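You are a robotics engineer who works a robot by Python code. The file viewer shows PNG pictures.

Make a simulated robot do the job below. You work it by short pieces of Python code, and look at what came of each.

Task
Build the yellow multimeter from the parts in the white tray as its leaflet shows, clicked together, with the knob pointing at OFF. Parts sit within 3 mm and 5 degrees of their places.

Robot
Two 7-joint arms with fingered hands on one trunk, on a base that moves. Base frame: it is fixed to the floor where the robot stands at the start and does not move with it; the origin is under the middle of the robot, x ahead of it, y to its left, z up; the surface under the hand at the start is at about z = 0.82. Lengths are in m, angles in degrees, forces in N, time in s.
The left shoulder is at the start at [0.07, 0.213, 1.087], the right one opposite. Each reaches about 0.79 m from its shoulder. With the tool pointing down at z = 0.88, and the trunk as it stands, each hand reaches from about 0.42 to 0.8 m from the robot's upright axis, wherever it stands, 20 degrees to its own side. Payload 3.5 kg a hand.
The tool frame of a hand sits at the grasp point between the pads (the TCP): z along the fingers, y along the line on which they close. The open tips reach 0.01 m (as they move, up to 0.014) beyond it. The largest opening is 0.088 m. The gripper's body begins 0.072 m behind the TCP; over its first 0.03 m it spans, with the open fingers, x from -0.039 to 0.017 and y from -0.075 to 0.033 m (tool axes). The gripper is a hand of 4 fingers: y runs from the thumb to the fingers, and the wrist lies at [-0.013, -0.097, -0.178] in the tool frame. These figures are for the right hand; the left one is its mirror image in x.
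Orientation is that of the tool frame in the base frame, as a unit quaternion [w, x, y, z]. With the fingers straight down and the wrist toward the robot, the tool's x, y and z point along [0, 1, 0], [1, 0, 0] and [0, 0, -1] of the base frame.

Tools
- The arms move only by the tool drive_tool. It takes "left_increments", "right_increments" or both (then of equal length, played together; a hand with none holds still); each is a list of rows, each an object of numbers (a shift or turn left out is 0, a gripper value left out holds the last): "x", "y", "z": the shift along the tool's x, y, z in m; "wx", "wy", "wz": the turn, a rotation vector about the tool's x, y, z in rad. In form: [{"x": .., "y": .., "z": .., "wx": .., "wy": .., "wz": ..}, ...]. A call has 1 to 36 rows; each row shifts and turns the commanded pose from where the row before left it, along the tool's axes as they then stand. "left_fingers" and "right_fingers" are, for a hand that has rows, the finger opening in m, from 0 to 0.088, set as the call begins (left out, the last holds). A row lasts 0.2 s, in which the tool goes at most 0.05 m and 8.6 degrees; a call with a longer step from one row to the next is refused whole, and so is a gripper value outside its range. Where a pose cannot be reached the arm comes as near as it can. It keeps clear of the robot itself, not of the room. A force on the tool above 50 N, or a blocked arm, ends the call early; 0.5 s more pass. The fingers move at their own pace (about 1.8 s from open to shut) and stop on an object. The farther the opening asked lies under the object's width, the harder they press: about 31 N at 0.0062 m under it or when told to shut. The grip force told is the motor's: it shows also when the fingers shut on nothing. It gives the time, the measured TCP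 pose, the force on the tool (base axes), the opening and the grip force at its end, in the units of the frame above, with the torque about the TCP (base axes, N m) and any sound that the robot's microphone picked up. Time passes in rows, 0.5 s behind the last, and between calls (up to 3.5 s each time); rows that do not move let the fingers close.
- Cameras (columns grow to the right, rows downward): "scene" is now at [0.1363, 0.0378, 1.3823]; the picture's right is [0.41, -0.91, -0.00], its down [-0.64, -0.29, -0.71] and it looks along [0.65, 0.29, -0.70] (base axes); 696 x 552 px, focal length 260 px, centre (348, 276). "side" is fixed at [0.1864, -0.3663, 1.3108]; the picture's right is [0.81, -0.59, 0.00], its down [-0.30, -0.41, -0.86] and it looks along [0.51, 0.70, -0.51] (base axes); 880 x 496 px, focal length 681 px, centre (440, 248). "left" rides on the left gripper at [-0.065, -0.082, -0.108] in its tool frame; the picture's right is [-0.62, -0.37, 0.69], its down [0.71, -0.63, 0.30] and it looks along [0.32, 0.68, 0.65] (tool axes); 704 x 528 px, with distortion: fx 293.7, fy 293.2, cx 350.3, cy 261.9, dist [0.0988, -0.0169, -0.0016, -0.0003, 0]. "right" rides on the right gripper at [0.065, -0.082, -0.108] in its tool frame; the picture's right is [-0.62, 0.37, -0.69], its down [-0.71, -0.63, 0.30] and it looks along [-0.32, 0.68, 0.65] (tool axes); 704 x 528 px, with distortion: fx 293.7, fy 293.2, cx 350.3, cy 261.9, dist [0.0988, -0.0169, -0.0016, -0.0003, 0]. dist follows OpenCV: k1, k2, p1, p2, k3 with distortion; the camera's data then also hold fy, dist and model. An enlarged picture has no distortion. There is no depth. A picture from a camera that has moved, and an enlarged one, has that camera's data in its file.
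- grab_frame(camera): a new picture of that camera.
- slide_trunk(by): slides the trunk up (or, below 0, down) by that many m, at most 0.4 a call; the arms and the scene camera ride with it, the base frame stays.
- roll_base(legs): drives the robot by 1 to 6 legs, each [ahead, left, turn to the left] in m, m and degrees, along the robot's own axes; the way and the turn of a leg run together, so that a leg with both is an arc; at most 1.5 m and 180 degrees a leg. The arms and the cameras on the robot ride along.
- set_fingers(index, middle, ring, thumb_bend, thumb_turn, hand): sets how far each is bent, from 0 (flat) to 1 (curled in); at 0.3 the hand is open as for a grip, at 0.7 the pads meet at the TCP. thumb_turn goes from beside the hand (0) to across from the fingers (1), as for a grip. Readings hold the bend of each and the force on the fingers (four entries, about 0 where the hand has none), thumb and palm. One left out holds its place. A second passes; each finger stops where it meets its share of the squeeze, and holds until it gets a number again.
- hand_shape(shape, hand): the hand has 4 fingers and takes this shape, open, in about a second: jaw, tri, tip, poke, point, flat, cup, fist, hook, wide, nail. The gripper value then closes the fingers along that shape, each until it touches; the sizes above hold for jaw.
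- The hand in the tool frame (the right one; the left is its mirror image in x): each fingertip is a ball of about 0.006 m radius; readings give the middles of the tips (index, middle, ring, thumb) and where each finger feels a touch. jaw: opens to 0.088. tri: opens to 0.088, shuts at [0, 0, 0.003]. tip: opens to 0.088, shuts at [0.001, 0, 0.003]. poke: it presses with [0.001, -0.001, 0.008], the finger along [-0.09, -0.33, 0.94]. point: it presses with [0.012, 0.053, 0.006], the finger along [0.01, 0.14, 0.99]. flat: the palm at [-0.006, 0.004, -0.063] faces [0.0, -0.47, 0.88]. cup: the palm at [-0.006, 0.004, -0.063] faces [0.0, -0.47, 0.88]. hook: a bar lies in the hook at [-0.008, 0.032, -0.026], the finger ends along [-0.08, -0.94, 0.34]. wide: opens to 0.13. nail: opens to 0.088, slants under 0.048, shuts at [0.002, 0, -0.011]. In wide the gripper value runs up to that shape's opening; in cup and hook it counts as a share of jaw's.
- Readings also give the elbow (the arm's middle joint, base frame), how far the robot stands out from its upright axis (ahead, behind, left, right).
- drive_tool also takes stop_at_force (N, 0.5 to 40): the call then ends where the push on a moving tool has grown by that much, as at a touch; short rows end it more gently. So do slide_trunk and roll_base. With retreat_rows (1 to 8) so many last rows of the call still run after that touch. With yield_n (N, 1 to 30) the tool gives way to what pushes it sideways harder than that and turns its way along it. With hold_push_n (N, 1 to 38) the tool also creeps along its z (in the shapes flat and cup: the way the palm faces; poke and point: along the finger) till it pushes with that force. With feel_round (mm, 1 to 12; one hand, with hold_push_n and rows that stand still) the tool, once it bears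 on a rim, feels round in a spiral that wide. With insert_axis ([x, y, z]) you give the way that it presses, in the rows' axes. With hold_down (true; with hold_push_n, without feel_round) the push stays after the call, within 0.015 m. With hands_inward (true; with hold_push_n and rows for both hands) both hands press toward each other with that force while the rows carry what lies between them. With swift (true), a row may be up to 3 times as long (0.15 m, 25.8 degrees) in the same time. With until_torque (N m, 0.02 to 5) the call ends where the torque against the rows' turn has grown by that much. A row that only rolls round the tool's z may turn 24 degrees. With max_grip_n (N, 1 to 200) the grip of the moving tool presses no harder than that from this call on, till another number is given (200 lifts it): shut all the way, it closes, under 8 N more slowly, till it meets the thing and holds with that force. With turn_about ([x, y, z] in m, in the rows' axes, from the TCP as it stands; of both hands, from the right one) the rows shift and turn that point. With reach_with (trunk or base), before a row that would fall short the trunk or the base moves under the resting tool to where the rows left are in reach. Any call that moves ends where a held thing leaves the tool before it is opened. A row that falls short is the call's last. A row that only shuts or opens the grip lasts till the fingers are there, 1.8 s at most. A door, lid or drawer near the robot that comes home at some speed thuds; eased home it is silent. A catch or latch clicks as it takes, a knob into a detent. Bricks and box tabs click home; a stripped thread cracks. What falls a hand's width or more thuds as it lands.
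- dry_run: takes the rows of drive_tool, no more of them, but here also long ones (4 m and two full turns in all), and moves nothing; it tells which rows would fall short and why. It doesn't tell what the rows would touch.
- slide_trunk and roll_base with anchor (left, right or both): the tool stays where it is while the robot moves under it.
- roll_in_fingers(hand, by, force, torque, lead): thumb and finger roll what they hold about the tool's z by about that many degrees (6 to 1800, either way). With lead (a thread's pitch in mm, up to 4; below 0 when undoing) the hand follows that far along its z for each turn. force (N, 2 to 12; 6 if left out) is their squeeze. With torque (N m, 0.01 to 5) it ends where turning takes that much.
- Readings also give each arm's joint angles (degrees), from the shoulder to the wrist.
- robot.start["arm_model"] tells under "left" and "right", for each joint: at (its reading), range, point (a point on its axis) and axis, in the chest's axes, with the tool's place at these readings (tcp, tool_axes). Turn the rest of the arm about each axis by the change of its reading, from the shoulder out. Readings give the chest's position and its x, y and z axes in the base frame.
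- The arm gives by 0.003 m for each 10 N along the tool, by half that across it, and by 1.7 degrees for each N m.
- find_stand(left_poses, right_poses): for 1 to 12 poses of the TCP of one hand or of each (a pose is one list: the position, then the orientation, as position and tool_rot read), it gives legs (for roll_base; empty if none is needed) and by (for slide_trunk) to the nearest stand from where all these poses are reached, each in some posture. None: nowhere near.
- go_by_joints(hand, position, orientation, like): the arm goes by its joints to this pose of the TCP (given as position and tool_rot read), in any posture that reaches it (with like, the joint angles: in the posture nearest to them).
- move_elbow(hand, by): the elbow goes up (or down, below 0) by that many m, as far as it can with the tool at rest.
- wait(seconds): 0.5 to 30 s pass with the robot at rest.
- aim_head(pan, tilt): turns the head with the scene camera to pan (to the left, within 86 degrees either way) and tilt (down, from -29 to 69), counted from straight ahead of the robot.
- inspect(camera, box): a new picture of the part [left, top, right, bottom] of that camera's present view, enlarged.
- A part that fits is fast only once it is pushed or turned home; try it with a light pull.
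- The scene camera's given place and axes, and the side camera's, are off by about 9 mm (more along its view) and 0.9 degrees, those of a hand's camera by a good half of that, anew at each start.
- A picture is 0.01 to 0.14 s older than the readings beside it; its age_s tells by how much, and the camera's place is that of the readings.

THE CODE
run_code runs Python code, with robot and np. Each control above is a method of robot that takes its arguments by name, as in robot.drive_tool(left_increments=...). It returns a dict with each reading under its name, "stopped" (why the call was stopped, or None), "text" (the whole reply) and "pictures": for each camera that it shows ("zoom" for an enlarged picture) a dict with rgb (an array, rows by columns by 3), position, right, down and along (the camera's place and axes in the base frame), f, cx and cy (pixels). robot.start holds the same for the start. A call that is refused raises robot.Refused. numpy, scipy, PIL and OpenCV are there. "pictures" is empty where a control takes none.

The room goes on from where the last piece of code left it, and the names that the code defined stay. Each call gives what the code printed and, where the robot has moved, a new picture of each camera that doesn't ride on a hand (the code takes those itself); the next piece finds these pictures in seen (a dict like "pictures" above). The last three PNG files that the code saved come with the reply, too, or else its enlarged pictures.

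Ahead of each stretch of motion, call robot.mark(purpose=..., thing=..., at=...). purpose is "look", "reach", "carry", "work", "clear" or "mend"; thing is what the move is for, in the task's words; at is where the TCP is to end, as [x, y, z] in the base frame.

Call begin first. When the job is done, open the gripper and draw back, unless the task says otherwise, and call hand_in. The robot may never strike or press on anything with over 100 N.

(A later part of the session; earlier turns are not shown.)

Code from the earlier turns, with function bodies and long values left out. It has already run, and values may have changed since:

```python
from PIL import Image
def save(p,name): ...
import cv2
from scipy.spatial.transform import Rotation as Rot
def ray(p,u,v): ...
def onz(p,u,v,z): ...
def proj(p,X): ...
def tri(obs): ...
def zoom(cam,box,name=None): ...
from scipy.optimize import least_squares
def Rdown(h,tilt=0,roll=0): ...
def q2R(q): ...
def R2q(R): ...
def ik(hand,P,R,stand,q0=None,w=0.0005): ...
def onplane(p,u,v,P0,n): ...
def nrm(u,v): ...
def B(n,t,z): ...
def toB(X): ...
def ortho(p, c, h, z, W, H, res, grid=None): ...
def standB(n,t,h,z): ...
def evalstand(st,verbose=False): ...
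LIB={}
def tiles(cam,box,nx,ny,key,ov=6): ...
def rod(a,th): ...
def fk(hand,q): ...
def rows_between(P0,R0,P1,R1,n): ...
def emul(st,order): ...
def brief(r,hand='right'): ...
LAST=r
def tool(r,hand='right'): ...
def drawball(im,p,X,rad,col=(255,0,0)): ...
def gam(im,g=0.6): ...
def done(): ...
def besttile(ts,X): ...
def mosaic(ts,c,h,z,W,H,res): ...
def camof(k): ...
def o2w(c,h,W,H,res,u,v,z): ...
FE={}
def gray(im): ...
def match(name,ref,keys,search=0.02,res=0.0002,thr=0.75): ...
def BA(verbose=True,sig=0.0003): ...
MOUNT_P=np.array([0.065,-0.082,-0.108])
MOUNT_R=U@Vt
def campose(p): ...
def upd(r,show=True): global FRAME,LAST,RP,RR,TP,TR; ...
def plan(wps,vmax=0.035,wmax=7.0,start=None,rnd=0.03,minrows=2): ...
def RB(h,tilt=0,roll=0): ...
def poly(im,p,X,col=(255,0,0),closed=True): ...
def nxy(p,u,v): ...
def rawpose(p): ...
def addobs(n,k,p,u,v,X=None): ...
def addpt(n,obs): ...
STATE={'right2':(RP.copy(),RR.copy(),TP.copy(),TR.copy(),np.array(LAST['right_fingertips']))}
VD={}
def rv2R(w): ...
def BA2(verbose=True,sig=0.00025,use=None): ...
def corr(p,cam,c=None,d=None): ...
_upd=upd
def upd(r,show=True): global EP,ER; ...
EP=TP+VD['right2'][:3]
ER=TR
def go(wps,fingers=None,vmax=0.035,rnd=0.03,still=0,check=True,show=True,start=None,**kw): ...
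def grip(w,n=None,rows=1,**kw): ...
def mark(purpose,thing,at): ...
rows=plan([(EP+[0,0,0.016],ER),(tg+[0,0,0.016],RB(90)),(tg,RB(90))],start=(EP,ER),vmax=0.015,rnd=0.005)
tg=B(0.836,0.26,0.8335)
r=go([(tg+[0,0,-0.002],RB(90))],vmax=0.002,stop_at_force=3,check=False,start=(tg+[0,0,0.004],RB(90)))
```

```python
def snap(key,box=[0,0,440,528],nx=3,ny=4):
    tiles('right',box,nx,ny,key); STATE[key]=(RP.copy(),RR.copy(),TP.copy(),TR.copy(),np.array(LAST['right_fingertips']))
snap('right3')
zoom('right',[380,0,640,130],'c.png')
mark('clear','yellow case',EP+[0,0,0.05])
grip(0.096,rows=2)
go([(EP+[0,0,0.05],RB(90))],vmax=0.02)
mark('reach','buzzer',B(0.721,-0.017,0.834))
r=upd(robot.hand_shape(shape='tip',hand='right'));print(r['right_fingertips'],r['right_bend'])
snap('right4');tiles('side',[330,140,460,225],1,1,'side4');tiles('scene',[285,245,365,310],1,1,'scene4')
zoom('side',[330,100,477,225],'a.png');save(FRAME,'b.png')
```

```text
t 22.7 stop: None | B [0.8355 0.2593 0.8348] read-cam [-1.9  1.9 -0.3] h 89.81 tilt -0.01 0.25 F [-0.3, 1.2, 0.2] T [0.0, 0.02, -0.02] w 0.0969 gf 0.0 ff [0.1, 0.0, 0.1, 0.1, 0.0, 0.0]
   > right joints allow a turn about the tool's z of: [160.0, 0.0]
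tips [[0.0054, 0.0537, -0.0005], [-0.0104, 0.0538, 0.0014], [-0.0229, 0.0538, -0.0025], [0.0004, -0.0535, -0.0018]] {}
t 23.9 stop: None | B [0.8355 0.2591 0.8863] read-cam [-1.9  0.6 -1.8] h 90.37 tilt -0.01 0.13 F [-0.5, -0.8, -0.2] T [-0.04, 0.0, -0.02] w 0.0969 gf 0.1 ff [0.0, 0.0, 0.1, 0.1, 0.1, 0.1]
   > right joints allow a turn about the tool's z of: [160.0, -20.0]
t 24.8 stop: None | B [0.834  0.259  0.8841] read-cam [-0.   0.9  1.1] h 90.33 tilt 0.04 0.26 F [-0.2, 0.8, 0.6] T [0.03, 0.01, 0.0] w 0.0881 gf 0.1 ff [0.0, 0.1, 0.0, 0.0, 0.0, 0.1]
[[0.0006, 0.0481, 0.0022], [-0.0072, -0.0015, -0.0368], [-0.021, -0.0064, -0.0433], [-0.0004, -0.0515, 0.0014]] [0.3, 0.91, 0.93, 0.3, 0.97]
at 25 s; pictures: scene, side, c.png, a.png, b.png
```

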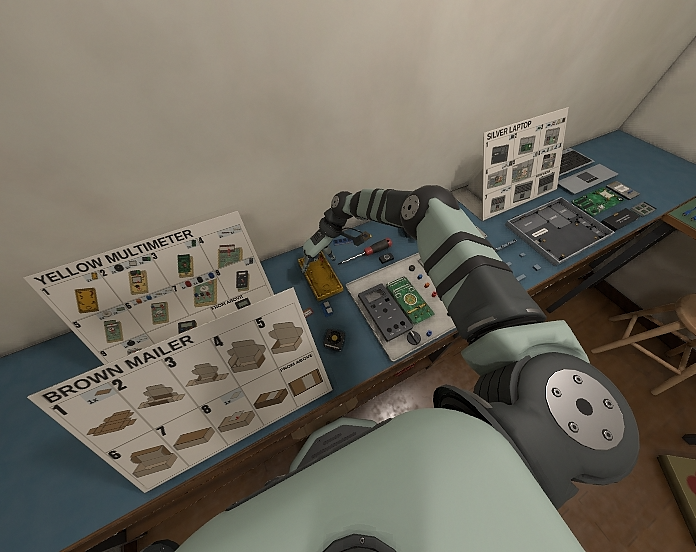

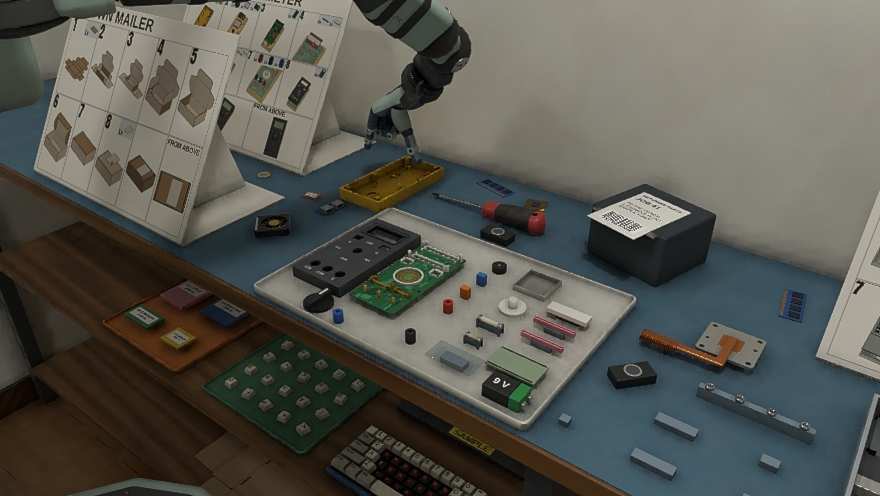

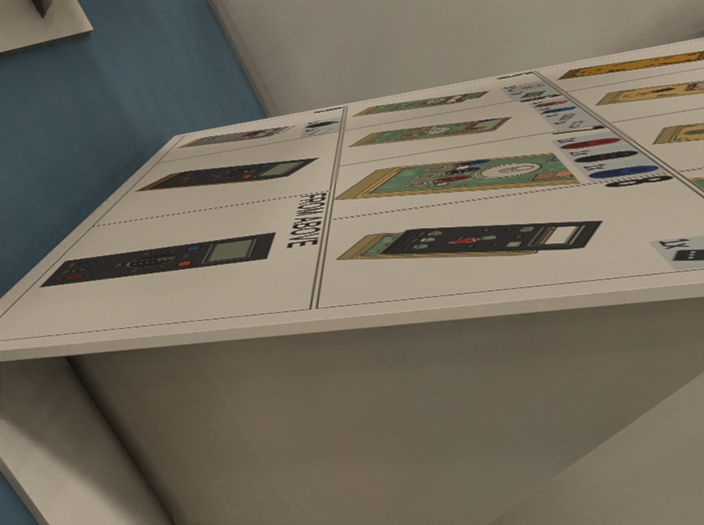

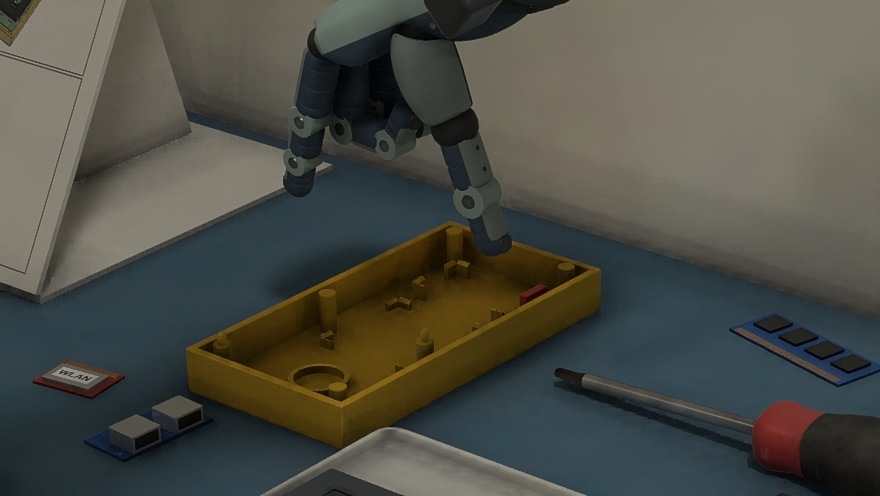

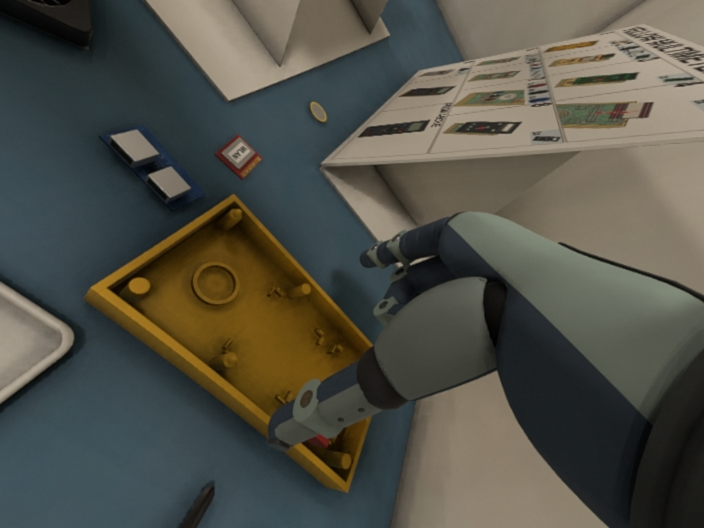

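```python
def V(key,d=None): return [corr(p,key,d=d) for p in LIB[key]]
def ortho(p,c,h,z,W,H,res,grid=None,mask=False):
    h=np.radians(h); e1=np.array([np.cos(h),np.sin(h),0]); e2=np.array([np.sin(h),-np.cos(h),0])
    uu,vv=np.meshgrid((np.arange(W)-W/2)*res,(H/2-np.arange(H))*res)
    X=np.array([c[0],c[1],z])+uu[...,None]*e2+vv[...,None]*e1
    uv=proj(p,X.reshape(-1,3)).reshape(H,W,2).astype(np.float32)
    im=cv2.remap(np.asarray(p['rgb']).astype(np.uint8),uv[...,0],uv[...,1],cv2.INTER_CUBIC)
    if not mask: return im
    h_,w_=p['rgb'].shape[:2]
    return im,(uv[...,0]>2)&(uv[...,0]<w_-3)&(uv[...,1]>2)&(uv[...,1]<h_-3)&((X-p['position'])@p['along']>0.01)
def mosaic(ts,c,h,z,W,H,res):
    out=np.zeros((H,W,3),np.uint8)
    for p in ts:
        im,m=ortho(p,c,h,z,W,H,res,mask=True); out[m]=im[m]
    return out
def gridview(ts,c,h,z,W,H,res,step=0.01,g=0.55,label=''):
    im=gam(mosaic(ts,c,h,z,W,H,res),g).copy(); ov=im.copy()
    for k in range(-40,41):
        u=int(round(W/2+k*step/res)); v=int(round(H/2-k*step/res))
        if 0<=u<W: cv2.line(ov,(u,0),(u,H),(0,255,255),1); cv2.putText(im,'%d'%round(k*step*1000),(u+2,10),0,0.35,(255,255,255))
        if 0<=v<H: cv2.line(ov,(0,v),(W,v),(0,255,255),1); cv2.putText(im,'%d'%round(k*step*1000),(2,v-2),0,0.35,(255,255,255))
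    im=cv2.addWeighted(im,0.75,ov,0.25,0); cv2.putText(im,label,(30,H-6),0,0.5,(255,255,255)); return im
for k in ['right3','right4']: VD[k]=np.r_[(STATE[k][0]-STATE[k][2])*0.6,0,0,0]
c=B(0.835,0.26,0)
Image.fromarray(np.hstack([gridview(V(k),c,17.5,0.8395,480,880,0.0002,label=k) for k in ['right3','right4','side4']])).save('a.png')
```

```text
at 25 s; pictures: a.png
```

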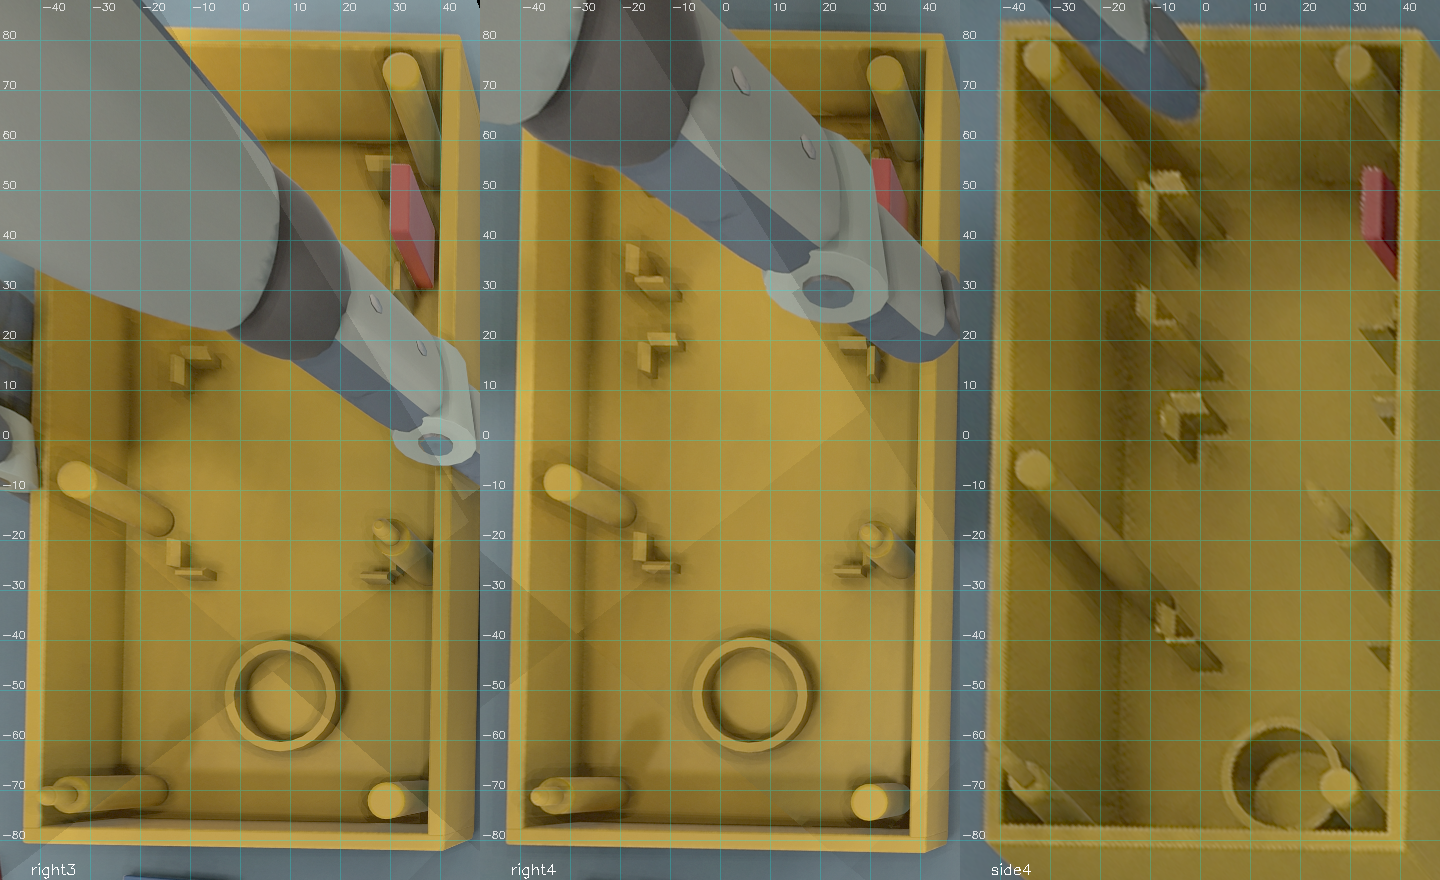

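```python
from scipy.ndimage import map_coordinates
def prep(p):
    raw=p.get('raw',p)
    if '_f' not in raw:
        s=max(0.8,raw['f']/{'side':681,'scene':260}.get(p.get('cam'),293.7)/7)
        raw['_f']=cv2.GaussianBlur(gam(raw['rgb'],0.6),(0,0),s)
    return raw['_f']
def seg(a,b,step=1.5,m=0.08):
    a=np.array(a,float);b=np.array(b,float); n=int(step) if step>=4 else 10
    s=np.linspace(m,1-m,n)[:,None]; d=(b-a)/max(np.linalg.norm(b-a),1e-9)
    return np.hstack([a+(b-a)*s,np.tile(d,(n,1))])
def rect(x,y,z,w,l,n=10,sides='nrfl',m=0.08):
    P=[(x-w/2,y-l/2,z),(x+w/2,y-l/2,z),(x+w/2,y+l/2,z),(x-w/2,y+l/2,z)]
    return np.vstack([seg(P[i],P[(i+1)%4],n,m) for i in range(4) if 'nrfl'[i] in sides])
def circ(x,y,z,r,n=20,a0=0,a1=360):
    a=np.radians(np.linspace(a0,a1,n,endpoint=False)); return np.stack([x+r*np.cos(a),y+r*np.sin(a),z+0*a,-np.sin(a),np.cos(a),0*a],1)
def frame(n,t,z,h,rx=0,ry=0):
    # local mm (X right, Y away, Z up) -> base; n,t,z in mm of bench frame, h deg from bench normal
    a=np.radians(h+17.5); R=np.array([[np.sin(a),np.cos(a),0],[-np.cos(a),np.sin(a),0],[0,0,1]])
    if rx or ry: R=R@rv2R(np.radians([rx,ry,0]))
    return B(n/1000,t/1000,z/1000),R
def place(E,F): return np.hstack([E[:,:3]@F[1].T/1000+F[0],E[:,3:]@F[1].T])
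def L2W(F,X): return np.asarray(X,float)@F[1].T/1000+F[0]
def W2L(F,X): return (np.asarray(X)-F[0])@F[1]*1000
def findedges(ts,E,search,thr=1.2):
    n=len(E);out=np.full((n,4),np.nan);best=np.full(n,6.0);idx=np.full(n,-1)
    for i,p in enumerate(ts):
        uv=proj(p,E[:,:3]);H,W=p['rgb'].shape[:2];m=np.minimum(np.minimum(uv[:,0],W-uv[:,0]),np.minimum(uv[:,1],H-uv[:,1]))
        k=m>best;best[k]=m[k];idx[k]=i
    for i,p in enumerate(ts):
        k=np.where(idx==i)[0]
        if not len(k): continue
        im=prep(p);uv=proj(p,E[k,:3]);tn=proj(p,E[k,:3]+1e-4*E[k,3:])-uv;tn/=np.linalg.norm(tn,axis=1,keepdims=True)+1e-12;nr=np.stack([-tn[:,1],tn[:,0]],1)
        L=np.median((E[k,:3]-p['position'])@p['along']);S=max(2.5,search/1000*p['f']/L);s=np.arange(-np.ceil(S)-1,np.ceil(S)+1.01,0.5)
        pts=uv[:,None,None,:]+s[None,:,None,None]*nr[:,None,None,:]+np.array([-2,-1,0,1,2.])[None,None,:,None]*tn[:,None,None,:]
        sh=pts.shape[:3];pr=cv2.remap(im.astype(np.float32),pts[...,0].reshape(sh[0],-1).astype(np.float32),pts[...,1].reshape(sh[0],-1).astype(np.float32),cv2.INTER_LINEAR,borderMode=cv2.BORDER_REPLICATE).reshape(*sh,3).mean(2)
        g=np.linalg.norm(pr[:,2:]-pr[:,:-2],axis=2);s=s[1:-1]
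        pk=np.zeros_like(g,bool);pk[:,1:-1]=(g[:,1:-1]>=g[:,:-2])&(g[:,1:-1]>g[:,2:])
        sc_=np.sqrt(g)*np.exp(-0.7*(s/S)**2)*pk*(g>thr);j=sc_.argmax(1)
        for a,(kk,jj) in enumerate(zip(k,j)):
            if sc_[a,jj]<=0: continue
            o=s[jj]+0.5*(g[a,jj-1]-g[a,jj+1])/(2*(g[a,jj-1]-2*g[a,jj]+g[a,jj+1]))
            q=uv[a]+o*nr[a];out[kk]=[(q[0]-p['cx'])/p['f'],(q[1]-p['cy'])/p['f'],*nr[a]]
    return out
def efit(model,par,free,keys,movable=(),searches=(1.2,0.7,0.4,0.3),prior={},vs=(0.0007,0.0015),verbose=True,cal=()):
    # model(par,key)-> world edges (N,6)
    par=dict(par);free=list(free);nf=len(free);movable=list(movable);p0=dict(par)
    d0={k:VD.get(k,np.zeros(6)).copy() for k in movable}
    for S in searches:
        ob={k:findedges(V(k),model(par,k),S) for k in keys}
        def f(x,det=False):
            q=dict(par);q.update(zip(free,x[:nf]));res=[];D={}
            for k in keys:
                d=x[nf+6*movable.index(k):nf+6*movable.index(k)+6]/1000 if k in movable else None
                p=corr(LIB[k][0],k,d=d);E=model(q,k);o=ob[k];ok=~np.isnan(o[:,0])
                Xc=(E[ok,:3]-p['position'])@np.stack([p['right'],p['down'],p['along']],1)
                e=((Xc[:,:2]-o[ok,:2]*Xc[:,2:])*o[ok,2:]).sum(1)*1000;D[k]=(e,len(o))
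                sg=0.12 if camof(k)=='right' else 0.2
                z=e/sg;res.append(np.sign(z)*np.sqrt(np.log1p(z*z))*0.7)
                if d is not None: res.append((d-DPRI.get(k,d0[k]))/np.r_[[vs[0]]*3,[vs[1]]*3])
            res.append(np.array([(q[n]-p0[n])/s for n,s in prior.items()]))
            return D if det else np.concatenate(res)
        x0=np.r_[[par[n] for n in free],np.concatenate([VD.get(k,np.zeros(6))*1000 for k in movable]) if movable else []]
        s=least_squares(f,x0,max_nfev=15,diff_step=None,x_scale=1.0)
        par.update(zip(free,map(float,s.x[:nf])))
        for i,k in enumerate(movable): VD[k]=s.x[nf+6*i:nf+6*i+6]/1000
    if verbose:
        sd_=np.sqrt(np.abs(np.diag(np.linalg.pinv(s.jac.T@s.jac))))
        print(' '.join('%s=%.2f(%.2f)'%(n,par[n],sd_[i]) for i,n in enumerate(free)))
        for k,(e,n) in f(s.x,True).items(): print('  ',k,'inl %d/%d'%((abs(e)<0.25).sum(),n),'med %.3f'%np.median(abs(e)) if len(e) else '',((VD[k][:3]*1000).round(1),np.degrees(VD[k][3:]).round(2)) if k in movable else '')
    return par
DPRI={}
def overlay(p,E,g=0.55,col=(255,0,0),im=None):
    if im is None: im=gam(p['rgb'],g).copy()
    for u,v in proj(p,E[:,:3]):
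        if abs(u)<1e4 and abs(v)<1e4: cv2.circle(im,(int(u*16),int(v*16)),16,col,-1,cv2.LINE_AA,4)
    return im
def case_edges(q):
    return np.vstack([rect(0,0,q['zr'],q['W'],q['L'],30,m=0.03),rect(0,0,q['zr'],q['W']-2*q['wt'],q['L']-2*q['wt'],30,m=0.03),
      circ(-q['px'],q['py'],q['zp'],q['rp']),circ(q['px'],q['py'],q['zp'],q['rp']),circ(q['px'],-q['py'],q['zp'],q['rp']),circ(-q['px'],q['my'],q['zp'],q['rp']),
      circ(q['rx'],q['ry'],q['rz'],q['ro'],30),circ(q['rx'],q['ry'],q['rz'],q['ri'],30)])
OLD=['right1','right2','side1']
def mcase(q,k):
    F=frame(q['n0'],q['t0'],820,q['h0']) if k in OLD else frame(q['n'],q['t'],820,q['h'])
    return place(case_edges(q),F)
CP=dict(n0=868.3,t0=300.5,h0=-24,n=835.2,t=259.2,h=-1.2,zr=19.5,W=82.6,L=163,wt=2.5,px=31.3,py=72.3,zp=21,rp=3.5,my=-8.5,rx=-2,ry=-49,rz=6.8,ro=12,ri=10)
F=frame(CP['n'],CP['t'],820,CP['h'])
print(W2L(frame(868.3,300.5,820,-24),np.array([FE[n]['X'] for n in ['p0FL','p0FR','p0ML','p0NR','r0']])))
for n,(u,v,z) in dict(r3=(280,696,0),r4=(750-480,695,1),rs=(1284-960,777,2)).items():
    k=['right3','right4','side4'][z];X=o2w(c,17.5,480,880,0.0002,u,v,0.8395);o=V(k)[0]['position'];print(k,W2L(F,o+(X-o)*(0.8268-o[2])/(X[2]-o[2])))
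done()
```

```text
[[-30.9224  71.6487  21.1476]
 [ 30.9802  71.8964  21.0393]
 [-30.8619 -10.3233  20.895 ]
 [ 31.0943 -71.9811  20.8175]
 [  0.2768 -50.471    6.8274]]
right3 [ -0.7328 -49.7069   6.8   ]
right4 [ -0.0461 -49.9737   6.8   ]
side4 [ -0.4005 -48.6955   6.8   ]
at 25 s; pictures: x.png
```

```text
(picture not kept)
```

```python
CP.update(px=31,py=72,my=-10,rx=0,ry=-50,ro=12.3,ri=10.2)
for k in ['right1','right2','right3','right4']: DPRI[k]=VD[k].copy()
ks=['right1','right2','side1','right3','right4','side4']
mv=['right1','right2','right3','right4']
CP=efit(mcase,CP,['n0','t0','h0','n','t','h'],ks,mv,searches=(1.2,1.0),verbose=False)
CP=efit(mcase,CP,[k for k in CP if k!='zr'],ks,mv,searches=(1.0,0.7,0.5,0.3))
def ovl(k,E,c,z,W,H,res,h=17.5,g=0.55):
    ts=V(k);im=gam(mosaic(ts,c,h,z,W,H,res),g).copy();o=ts[0]['position']
    X=o+(E[:,:3]-o)*((z-o[2])/(E[:,2]-o[2]))[:,None];a=np.radians(h);d=X-np.array([c[0],c[1],z])
    for u,v in zip(W/2+d@[np.sin(a),-np.cos(a),0]/res,H/2-d@[np.cos(a),np.sin(a),0]/res):
        if abs(u)<1e4 and abs(v)<1e4: cv2.circle(im,(int(u*16),int(v*16)),16,(255,0,0),-1,cv2.LINE_AA,4)
    cv2.putText(im,k,(4,H-6),0,0.5,(255,255,255));return im
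Image.fromarray(np.hstack([ovl(k,mcase(CP,k),c,0.8395,480,880,0.0002) for k in ['right3','right4','side4']])).save('a.png')
```

```text
n0=868.05(0.04) t0=300.62(0.05) h0=-23.90(0.04) n=835.90(0.05) t=259.60(0.04) h=-1.12(0.03) W=84.03(0.04) L=164.08(0.06) wt=3.43(0.01) px=31.00(0.02) py=72.05(0.03) zp=21.19(0.03) rp=3.62(0.01) my=-10.02(0.04) rx=-0.11(0.03) ry=-50.00(0.03) rz=7.17(0.04) ro=12.39(0.02) ri=10.31(0.02)
   right1 inl 372/380 med 0.034 (array([-1.1,  1.5,  1.1]), array([-0.08, -0.02,  0.03]))
   right2 inl 289/380 med 0.032 (array([-1.9, -0.9, -1.1]), array([ 0.01, -0.12,  0.03]))
   side1 inl 350/380 med 0.085 
   right3 inl 312/380 med 0.048 (array([ 0.1,  0.4, -0.9]), array([-0.08, -0.2 , -0.02]))
   right4 inl 328/380 med 0.030 (array([0.3, 0.9, 0.5]), array([ 0.07, -0.07,  0.07]))
   side4 inl 350/380 med 0.066
at 25 s; pictures: a.png
```

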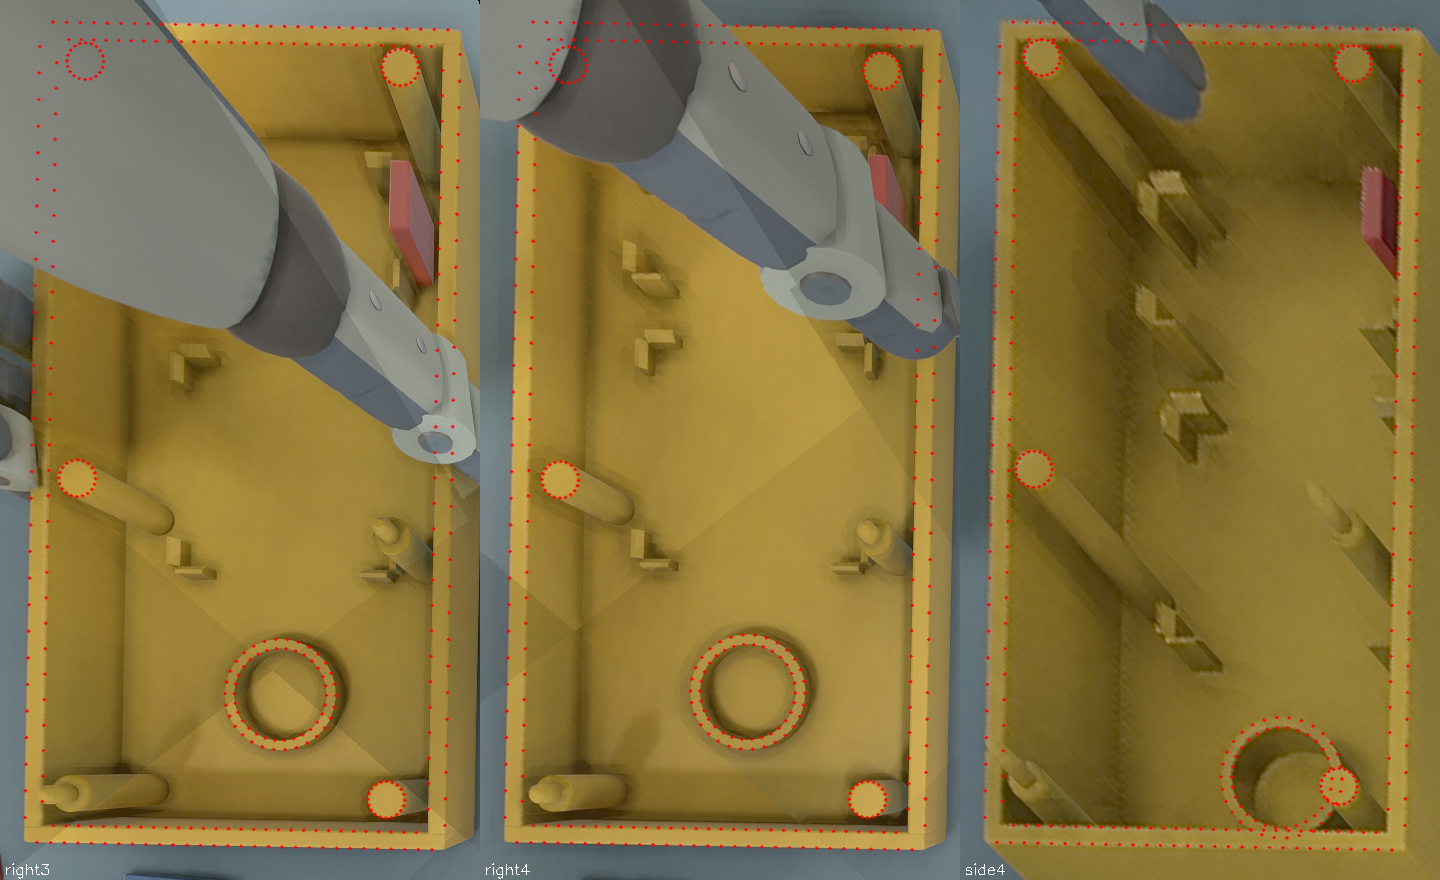

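```python
def caseF(old=False): return frame(CP['n0'],CP['t0'],820,CP['h0']) if old else frame(CP['n'],CP['t'],820,CP['h'])
def gv(k,F,x,y,z,W,H,res,step=0.005,g=0.55):
    cc=L2W(F,[x,y,z]);h=np.degrees(np.arctan2(F[1][1,1],F[1][0,1]))
    im=gam(mosaic(V(k),cc,h,cc[2],W,H,res),g).copy();ov=im.copy();s=step*1000;r=res*1000
    for j in range(-200,200):
        u=int(round(W/2+(j*s-x)/r));v=int(round(H/2-(j*s-y)/r))
        if 0<=u<W: cv2.line(ov,(u,0),(u,H),(0,255,255),1); cv2.putText(im,'%d'%round(j*s),(u+2,10),0,0.35,(255,255,255))
        if 0<=v<H: cv2.line(ov,(0,v),(W,v),(0,255,255),1); cv2.putText(im,'%d'%round(j*s),(2,v-2),0,0.35,(255,255,255))
    im=cv2.addWeighted(im,0.75,ov,0.25,0);cv2.putText(im,'%s z=%.1f'%(k,z),(30,H-6),0,0.5,(255,255,255));return im
def out(ims,name='a.png',v=False): Image.fromarray((np.vstack if v else np.hstack)(ims)).save(name)
out([gv('right1',caseF(True),0,25,8,500,800,0.00014),gv('right2',caseF(True),0,25,8,500,800,0.00014),gv('side4',caseF(),0,25,8,500,800,0.00014)])
```

```text
at 25 s; pictures: a.png
```

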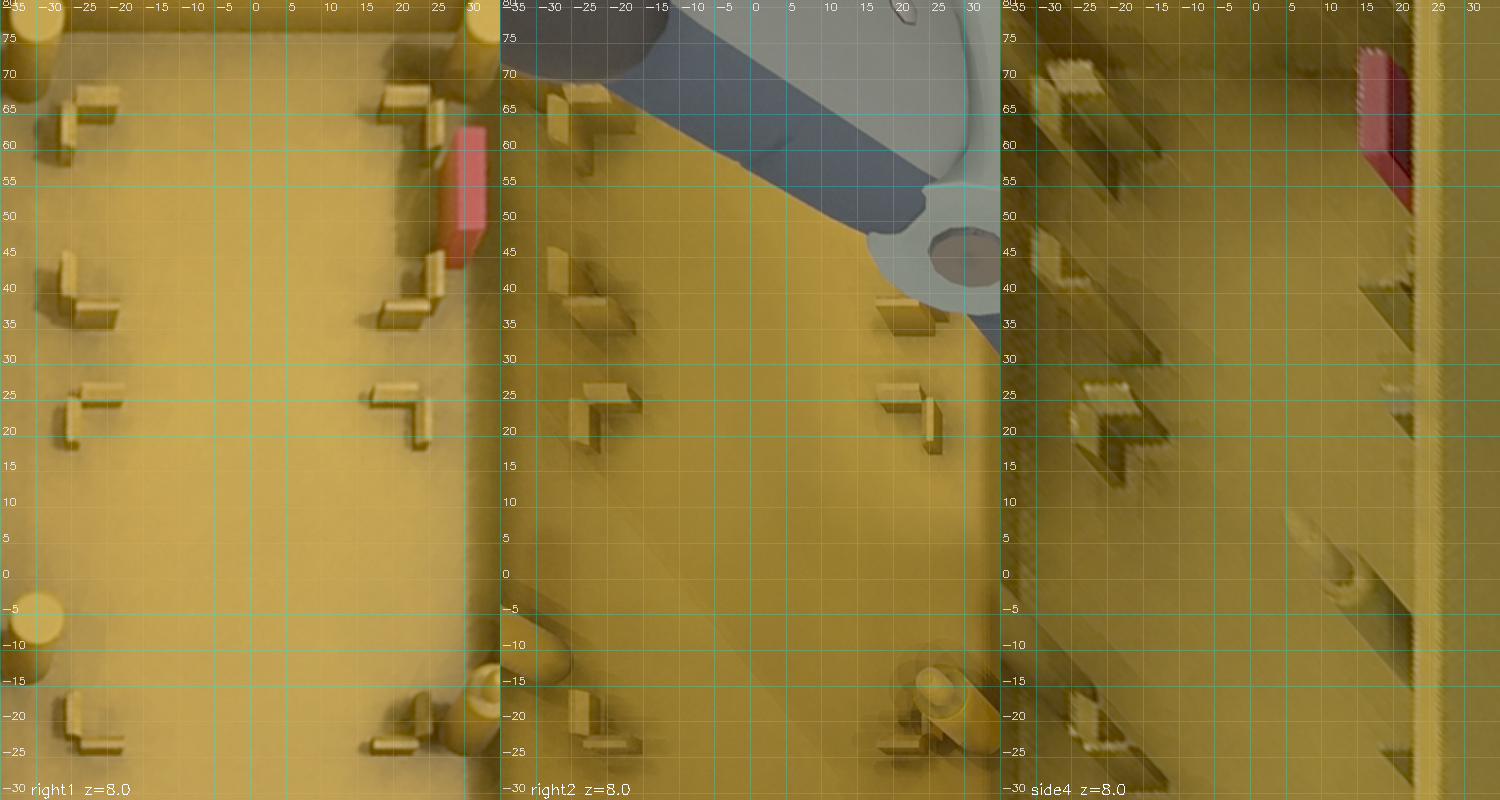

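```python
def est(k):
    P,R=rawpose(LIB[k][0]);d=VD[k];P=P+d[:3];R=rv2R(d[3:])@R;Rt=R@MOUNT_R.T;return P-Rt@MOUNT_P,Rt
EP,ER=est('right4')
tg=B(0.7211,-0.0171,0.858)
mark('reach','buzzer',B(0.7211,-0.0171,0.835))
go([(B(0.765,0.08,0.89),RB(30)),(tg+[0,0,0.015],RB(0)),(tg,RB(0))],fingers=0.032)
print(LAST['right_fingertips'],LAST['right_joint angles'],toB(LAST['right_elbow']),LAST['chest position'])
snap('right5',[0,60,440,528]);VD['right5']=np.r_[(RP-TP)*0.6,0,0,0];DPRI['right5']=VD['right5'].copy()
tiles('side',[400,225,620,350],2,2,'side5')
zoom('side',[430,205,577,310],'a.png');save(FRAME,'b.png')
```

```text
t 29.1 stop: None | B [ 0.7225 -0.0155  0.8571] read-cam [-2.1  0.3  0.4] h 0.03 tilt -0.30 0.16 F [0.6, 0.5, 0.1] T [-0.01, -0.01, -0.02] w 0.0323 gf 0.1 ff [0.0, 0.0, 0.0, 0.0, 0.1, 0.1]
   > right joints allow a turn about the tool's z of: [130.0, -110.0]
[[0.0, 0.0214, 0.0028], [-0.0068, -0.0027, -0.0394], [-0.0204, -0.0062, -0.0457], [-0.0003, -0.0218, 0.0031]] [118.0, 62.4, 12.2, 95.2, 3.0, 7.8, -65.1] [ 0.4351 -0.0411  1.2647] [0.113, 0.4976, 1.2254]
at 29 s; pictures: scene, side, a.png, b.png
```

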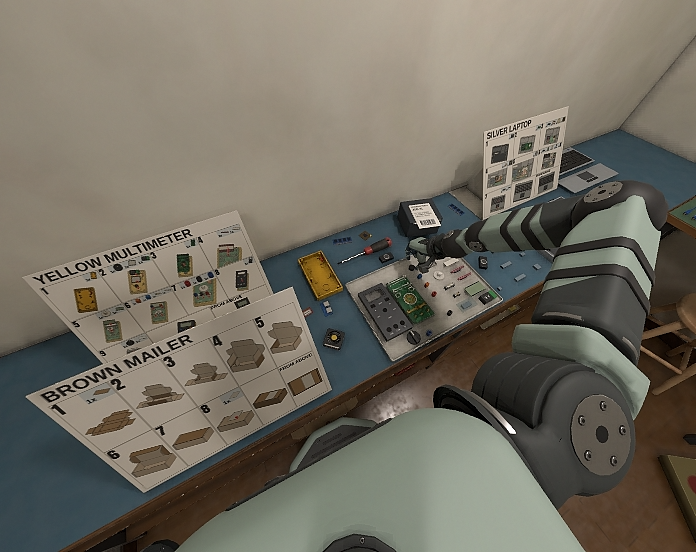

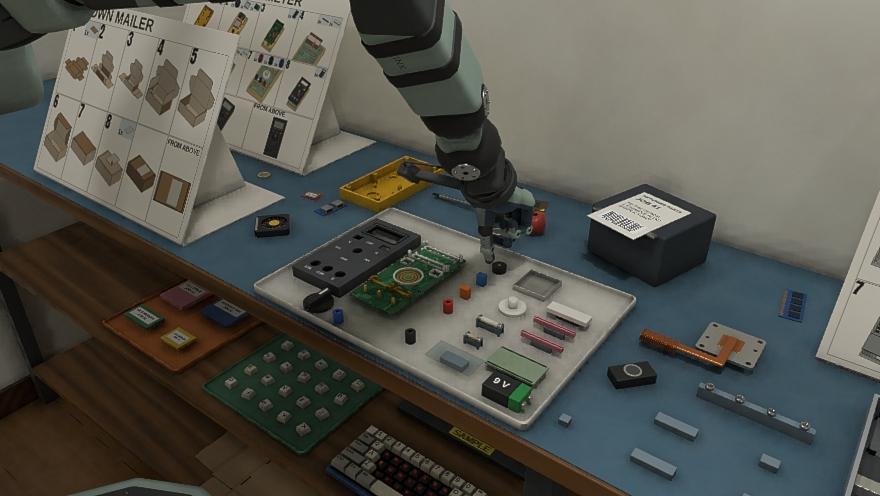

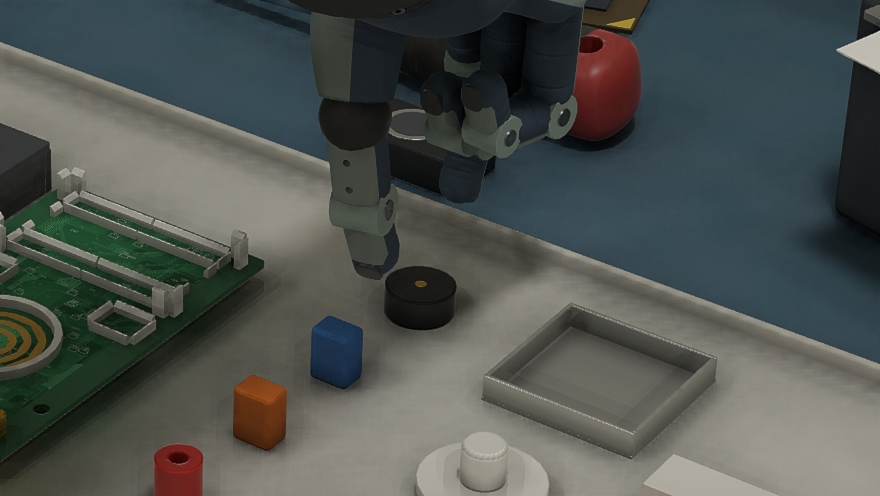

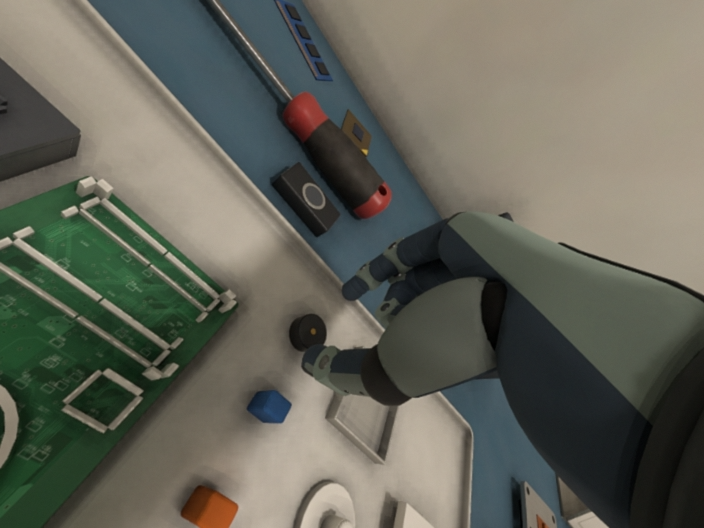

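```python
FB=frame(0,0,820,0)   # bench frame in mm: X = -t, Y = n, Z above the mat
out([gv(k,FB,90,625,15,520,760,0.00033,step=0.01,g=0.8) for k in ['right0','scene1','side1']])
```

```text
at 29 s; pictures: a.png
```

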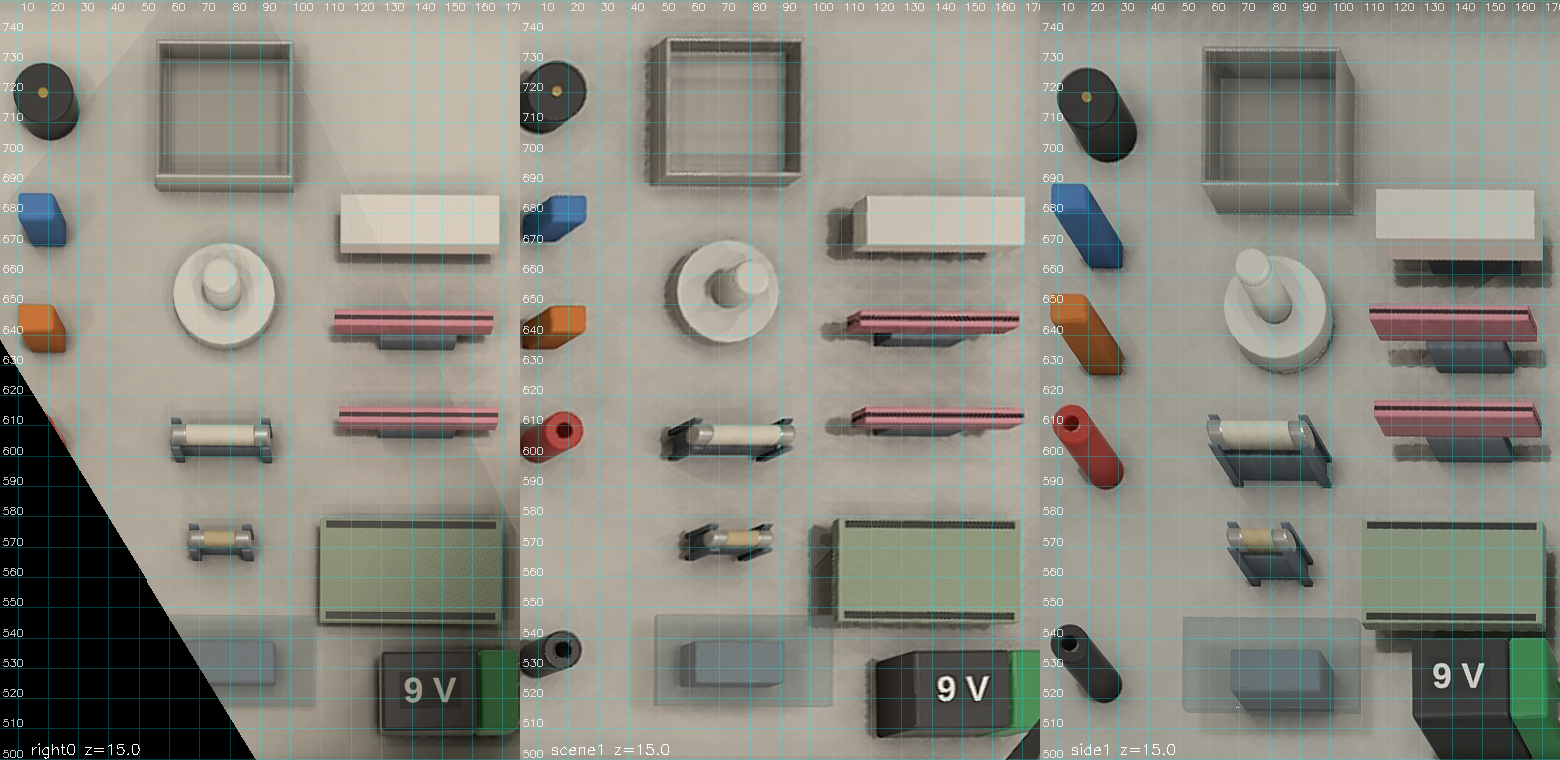

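```python
def triO(F,x,y,z,W,H,res,obs):
    A=np.zeros((3,3));b=np.zeros(3)
    for k,(u,v) in obs.items():
        X=L2W(F,[x+(u-W/2)*res*1000,y+(H/2-v)*res*1000,z]);o=V(k)[0]['position'];d=(X-o)/np.linalg.norm(X-o);M=np.eye(3)-np.outer(d,d);A+=M;b+=M@o
    return W2L(F,np.linalg.solve(A,b))
ini=dict(buz=[(43,92),(37,91),(46,97)],shield=[(225,108),(214,106),(231,116)],bblue=[(37,206),(49,208),(29,197)],borange=[(37,319),(48,319),(29,307)],jred=[None,(44,430),(31,423)],jblack=[None,(43,649),(29,643)],rotor=[(224,293),(208,290),(235,306)],shaft=[(220,274),(232,277),(212,267)],back=[(420,220),(428,220),(415,213)],z1=[(414,316),(419,317),(409,310)],z2=[(419,414),(424,414),(414,407)],lcd=[(411,571),(409,570),(412,571)],fl=[(221,435),(222,435),(221,435)],fs=[(221,538),(222,538),(220,540)],lens=[None,(224,660),(232,665)])
I0={n:triO(FB,90,625,15,520,760,0.00033,{k:uv for k,uv in zip(['right0','scene1','side1'],o) if uv}) for n,o in ini.items()}
print({n:v.round(1).tolist() for n,v in I0.items()})
def partF(q): return frame(q['y'],-q['x'],820+q['z'],q.get('h',0),q.get('rx',0),q.get('ry',0))   # origin at the middle of the top face
def campos(k): return V(k)[0]['position'] if k not in _cp else _cp[k]
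_cp={}
def boxE(q,F,k,n=12,bottom=True):
    if k not in _cp: _cp[k]=V(k)[0]['position']
    key=(k,q.get('id'))
    if key not in _vis: 
        c=W2L(F,_cp[k]);_vis[key]=('n' if c[1]<-q['l'] else '')+('f' if c[1]>q['l'] else '')+('r' if c[0]>q['w'] else '')+('l' if c[0]<-q['w'] else '')
    E=[rect(0,0,0,q['w'],q['l'],n,m=0.15)]
    if bottom and _vis[key]: E.append(rect(0,0,-q['d'],q['w'],q['l'],n,_vis[key],m=0.15))
    return np.vstack(E)
_vis={}
def cylE(q,F,k,z=0,r='r',d='d'):
    if k not in _cp: _cp[k]=V(k)[0]['position']
    key=(k,q.get('id'),'c')
    if key not in _vis: c=W2L(F,_cp[k]);_vis[key]=np.degrees(np.arctan2(c[1],c[0]))
    a=_vis[key]
    return np.vstack([circ(0,0,z,q[r],28),circ(0,0,z-q[d],q[r],12,a-70,a+80)])
def mbox(q,k): F=partF(q);return place(boxE(q,F,k),F)
def mcyl(q,k):
    F=partF(q);E=cylE(q,F,k)
    if 'ri' in q: E=np.vstack([E,circ(0,0,0,q['ri'],16)])
    return place(E,F)
PARTS={}
def mk(n,**kw): PARTS[n]=dict(id=n,x=I0[n][0],y=I0[n][1],z=I0[n][2],**kw)
mk('buz',r=9.8,d=9,ri=1.6);mk('jred',r=6,d=15,ri=2.4);mk('jblack',r=6,d=15,ri=2.4);mk('rotor',r=16.6,d=4)
mk('shield',h=0,w=45.5,l=45.5,d=7);mk('bblue',h=0,w=12,l=9,d=16);mk('borange',h=0,w=12,l=9,d=16);mk('back',h=0,w=52,l=16,d=5);mk('z1',h=0,w=52,l=4,d=6);mk('z2',h=0,w=52,l=4,d=6);mk('lcd',h=0,w=60,l=34,d=2);mk('lens',h=0,w=58,l=30,d=1)
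KS=['right0','left0','scene1','side1']
for n,q in PARTS.items():
    print(n,end=': ')
    m=mcyl if 'r' in q else mbox
    q=efit(m,q,[a for a in q if a!='id'],KS,searches=(1.0,0.7,0.5),verbose=False,prior={'d':2});PARTS[n]=q
    print({a:round(b,2) for a,b in q.items() if a!='id'})
def allE(k): return np.vstack([(mcyl if 'r' in q else mbox)(q,k) for q in PARTS.values()])
out([ovl(k,allE(k),L2W(FB,[90,625,0]),0.835,520,760,0.00033,g=0.8) for k in ['right0','left0','side1']])
```

```text
{'buz': [17.7, 721.4, 12.9], 'shield': [77.8, 717.5, 11.0], 'bblue': [17.5, 679.7, 19.4], 'borange': [17.5, 643.3, 19.3], 'jred': [16.8, 607.5, 17.9], 'jblack': [16.3, 535.3, 18.1], 'rotor': [77.4, 657.3, 8.6], 'shaft': [77.3, 657.1, 19.5], 'back': [142.7, 676.2, 18.0], 'z1': [140.6, 644.9, 17.5], 'z2': [142.2, 612.9, 17.5], 'lcd': [139.8, 562.4, 14.4], 'fl': [77.2, 606.7, 15.2], 'fs': [77.0, 572.6, 15.2], 'lens': [79.5, 533.0, 13.1]}
buz: {'x': 17.62, 'y': 721.67, 'z': 12.74, 'r': 9.84, 'd': 8.87, 'ri': 1.58}
jred: {'x': 16.87, 'y': 607.48, 'z': 17.95, 'r': 6.16, 'd': 14.06, 'ri': 2.48}
jblack: {'x': 16.32, 'y': 535.39, 'z': 18.06, 'r': 6.12, 'd': 14.18, 'ri': 2.55}
rotor: {'x': 77.25, 'y': 657.1, 'z': 8.59, 'r': 16.93, 'd': 3.56}
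shield: {'x': 77.77, 'y': 716.76, 'z': 11.06, 'h': -0.31, 'w': 45.44, 'l': 44.6, 'd': 7.65}
bblue: {'x': 17.34, 'y': 679.59, 'z': 19.35, 'h': -0.36, 'w': 11.75, 'l': 8.92, 'd': 14.75}
borange: {'x': 17.11, 'y': 643.53, 'z': 19.34, 'h': -0.34, 'w': 11.83, 'l': 8.93, 'd': 14.69}
back: {'x': 142.46, 'y': 676.61, 'z': 17.58, 'h': -0.38, 'w': 51.96, 'l': 15.97, 'd': 5.65}
z1: {'x': 140.45, 'y': 644.2, 'z': 17.7, 'h': -0.49, 'w': 52.05, 'l': 4.84, 'd': 5.88}
z2: {'x': 142.01, 'y': 612.39, 'z': 17.72, 'h': -0.38, 'w': 52.02, 'l': 4.84, 'd': 5.89}
lcd: {'x': 139.63, 'y': 562.13, 'z': 14.49, 'h': -0.46, 'w': 59.99, 'l': 33.26, 'd': 2.59}
lens: {'x': 79.21, 'y': 532.95, 'z': 13.01, 'h': -0.21, 'w': 59.31, 'l': 30.66, 'd': 0.08}
at 29 s; pictures: a.png
```

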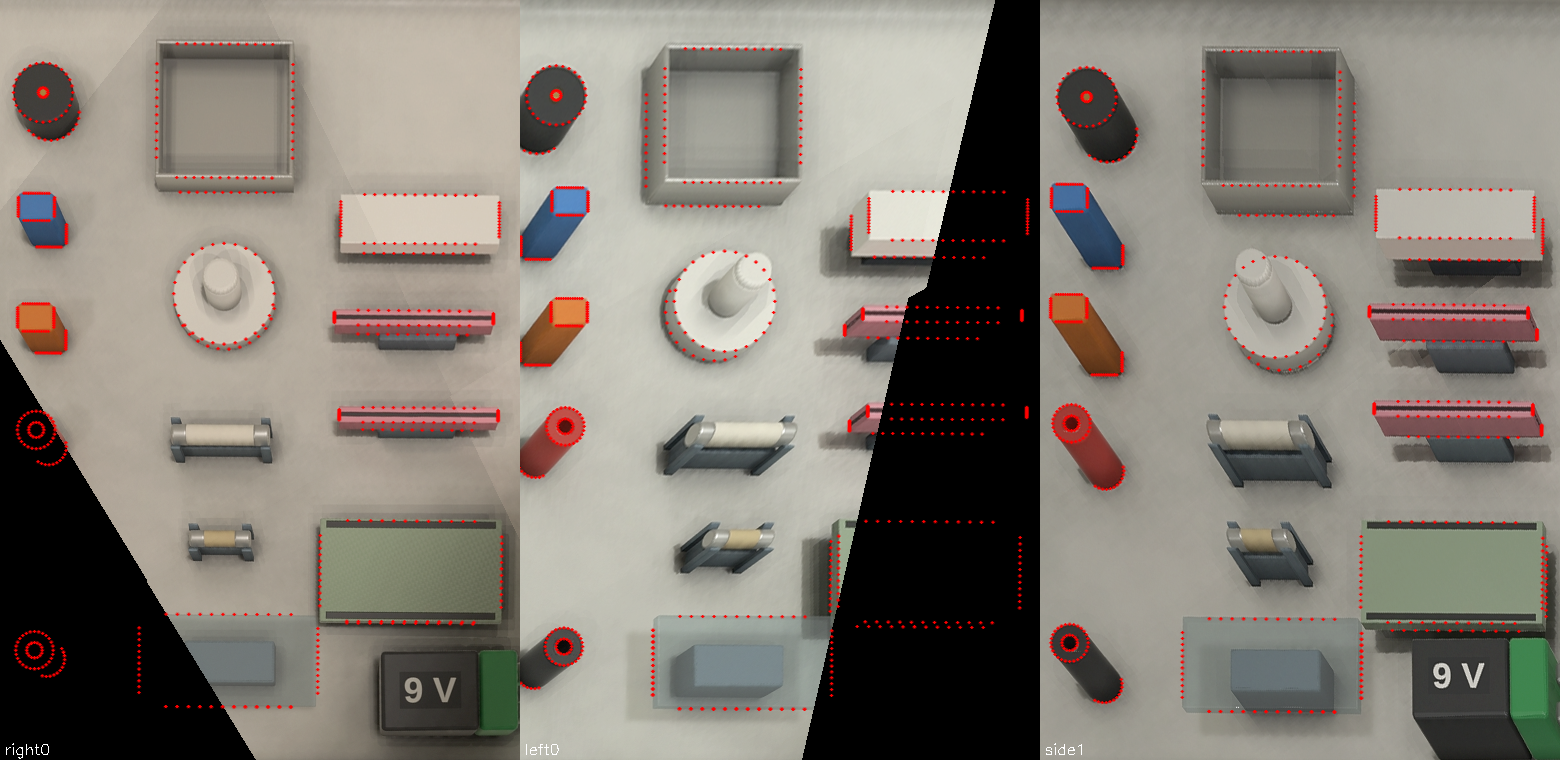

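```python
def partE(n,k): q=PARTS[n];return (mcyl if 'r' in q else mbox)(q,k)
def localize(key,fn,searches=(2.0,1.2,0.6,0.35),show=True):
    global EP,ER
    E=fn(key)
    efit(lambda q,k:E,{},[],[key],[key],searches=searches,verbose=show)
    EP,ER=est(key)
    e=Rot.from_matrix(Rdown(0).T@ER).as_euler('ZXY',degrees=True)
    if show: print('tool',W2L(FB,EP).round(2),'h %.2f tilt %.2f %.2f'%(-e[0]-17.5,e[1],e[2]),'vs read',((EP-STATE[key][0])*1000).round(1))
localize('right5',lambda k:np.vstack([partE(n,k) for n in ['buz','bblue','borange','rotor']]))
def tipsW(): return EP+np.array(LAST['right_fingertips'])@ER.T
def showtips(cam,key,half,name=None,E=None,c=None,g=0.55,ix=(0,3)):
    T=tipsW();c=T[list(ix)].mean(0) if c is None else c
    p0=corr(FRAME if cam=='right' else seen['side'],key);u,v=proj(p0,c)[0];L=(c-p0['position'])@p0['along'];s=half*p0['f']/L
    asp=704/528 if cam=='right' else 880/496
    p=corr(zoom(cam,[max(0,u-s*asp),max(0,v-s),u+s*asp,v+s]),key);im=gam(p['rgb'],g).copy()
    for i in ix: drawball(im,p,T[i],0.006,(0,255,0))
    if E is not None: overlay(p,E,im=im)
    if name: Image.fromarray(im).save(name)
    return p
print(W2L(FB,tipsW()[[0,3]]))
showtips('right','right5',0.035,'a.png',np.vstack([partE(n,'right5') for n in ['buz','bblue','shield']]));showtips('side','side5',0.035,'b.png');
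```

```text
right5 inl 188/228 med 0.058 (array([-1. ,  0.2,  0.5]), array([-0.08,  0.07, -0.  ]))
tool [ 15.12 721.45  37.51] h 0.03 tilt -0.21 0.10 vs read [ 1.  -0.3  0. ]
[[ 15.102  742.8625  34.7894]
 [ 15.4244 699.6641  34.3271]]
at 29 s; pictures: a.png, b.png
```

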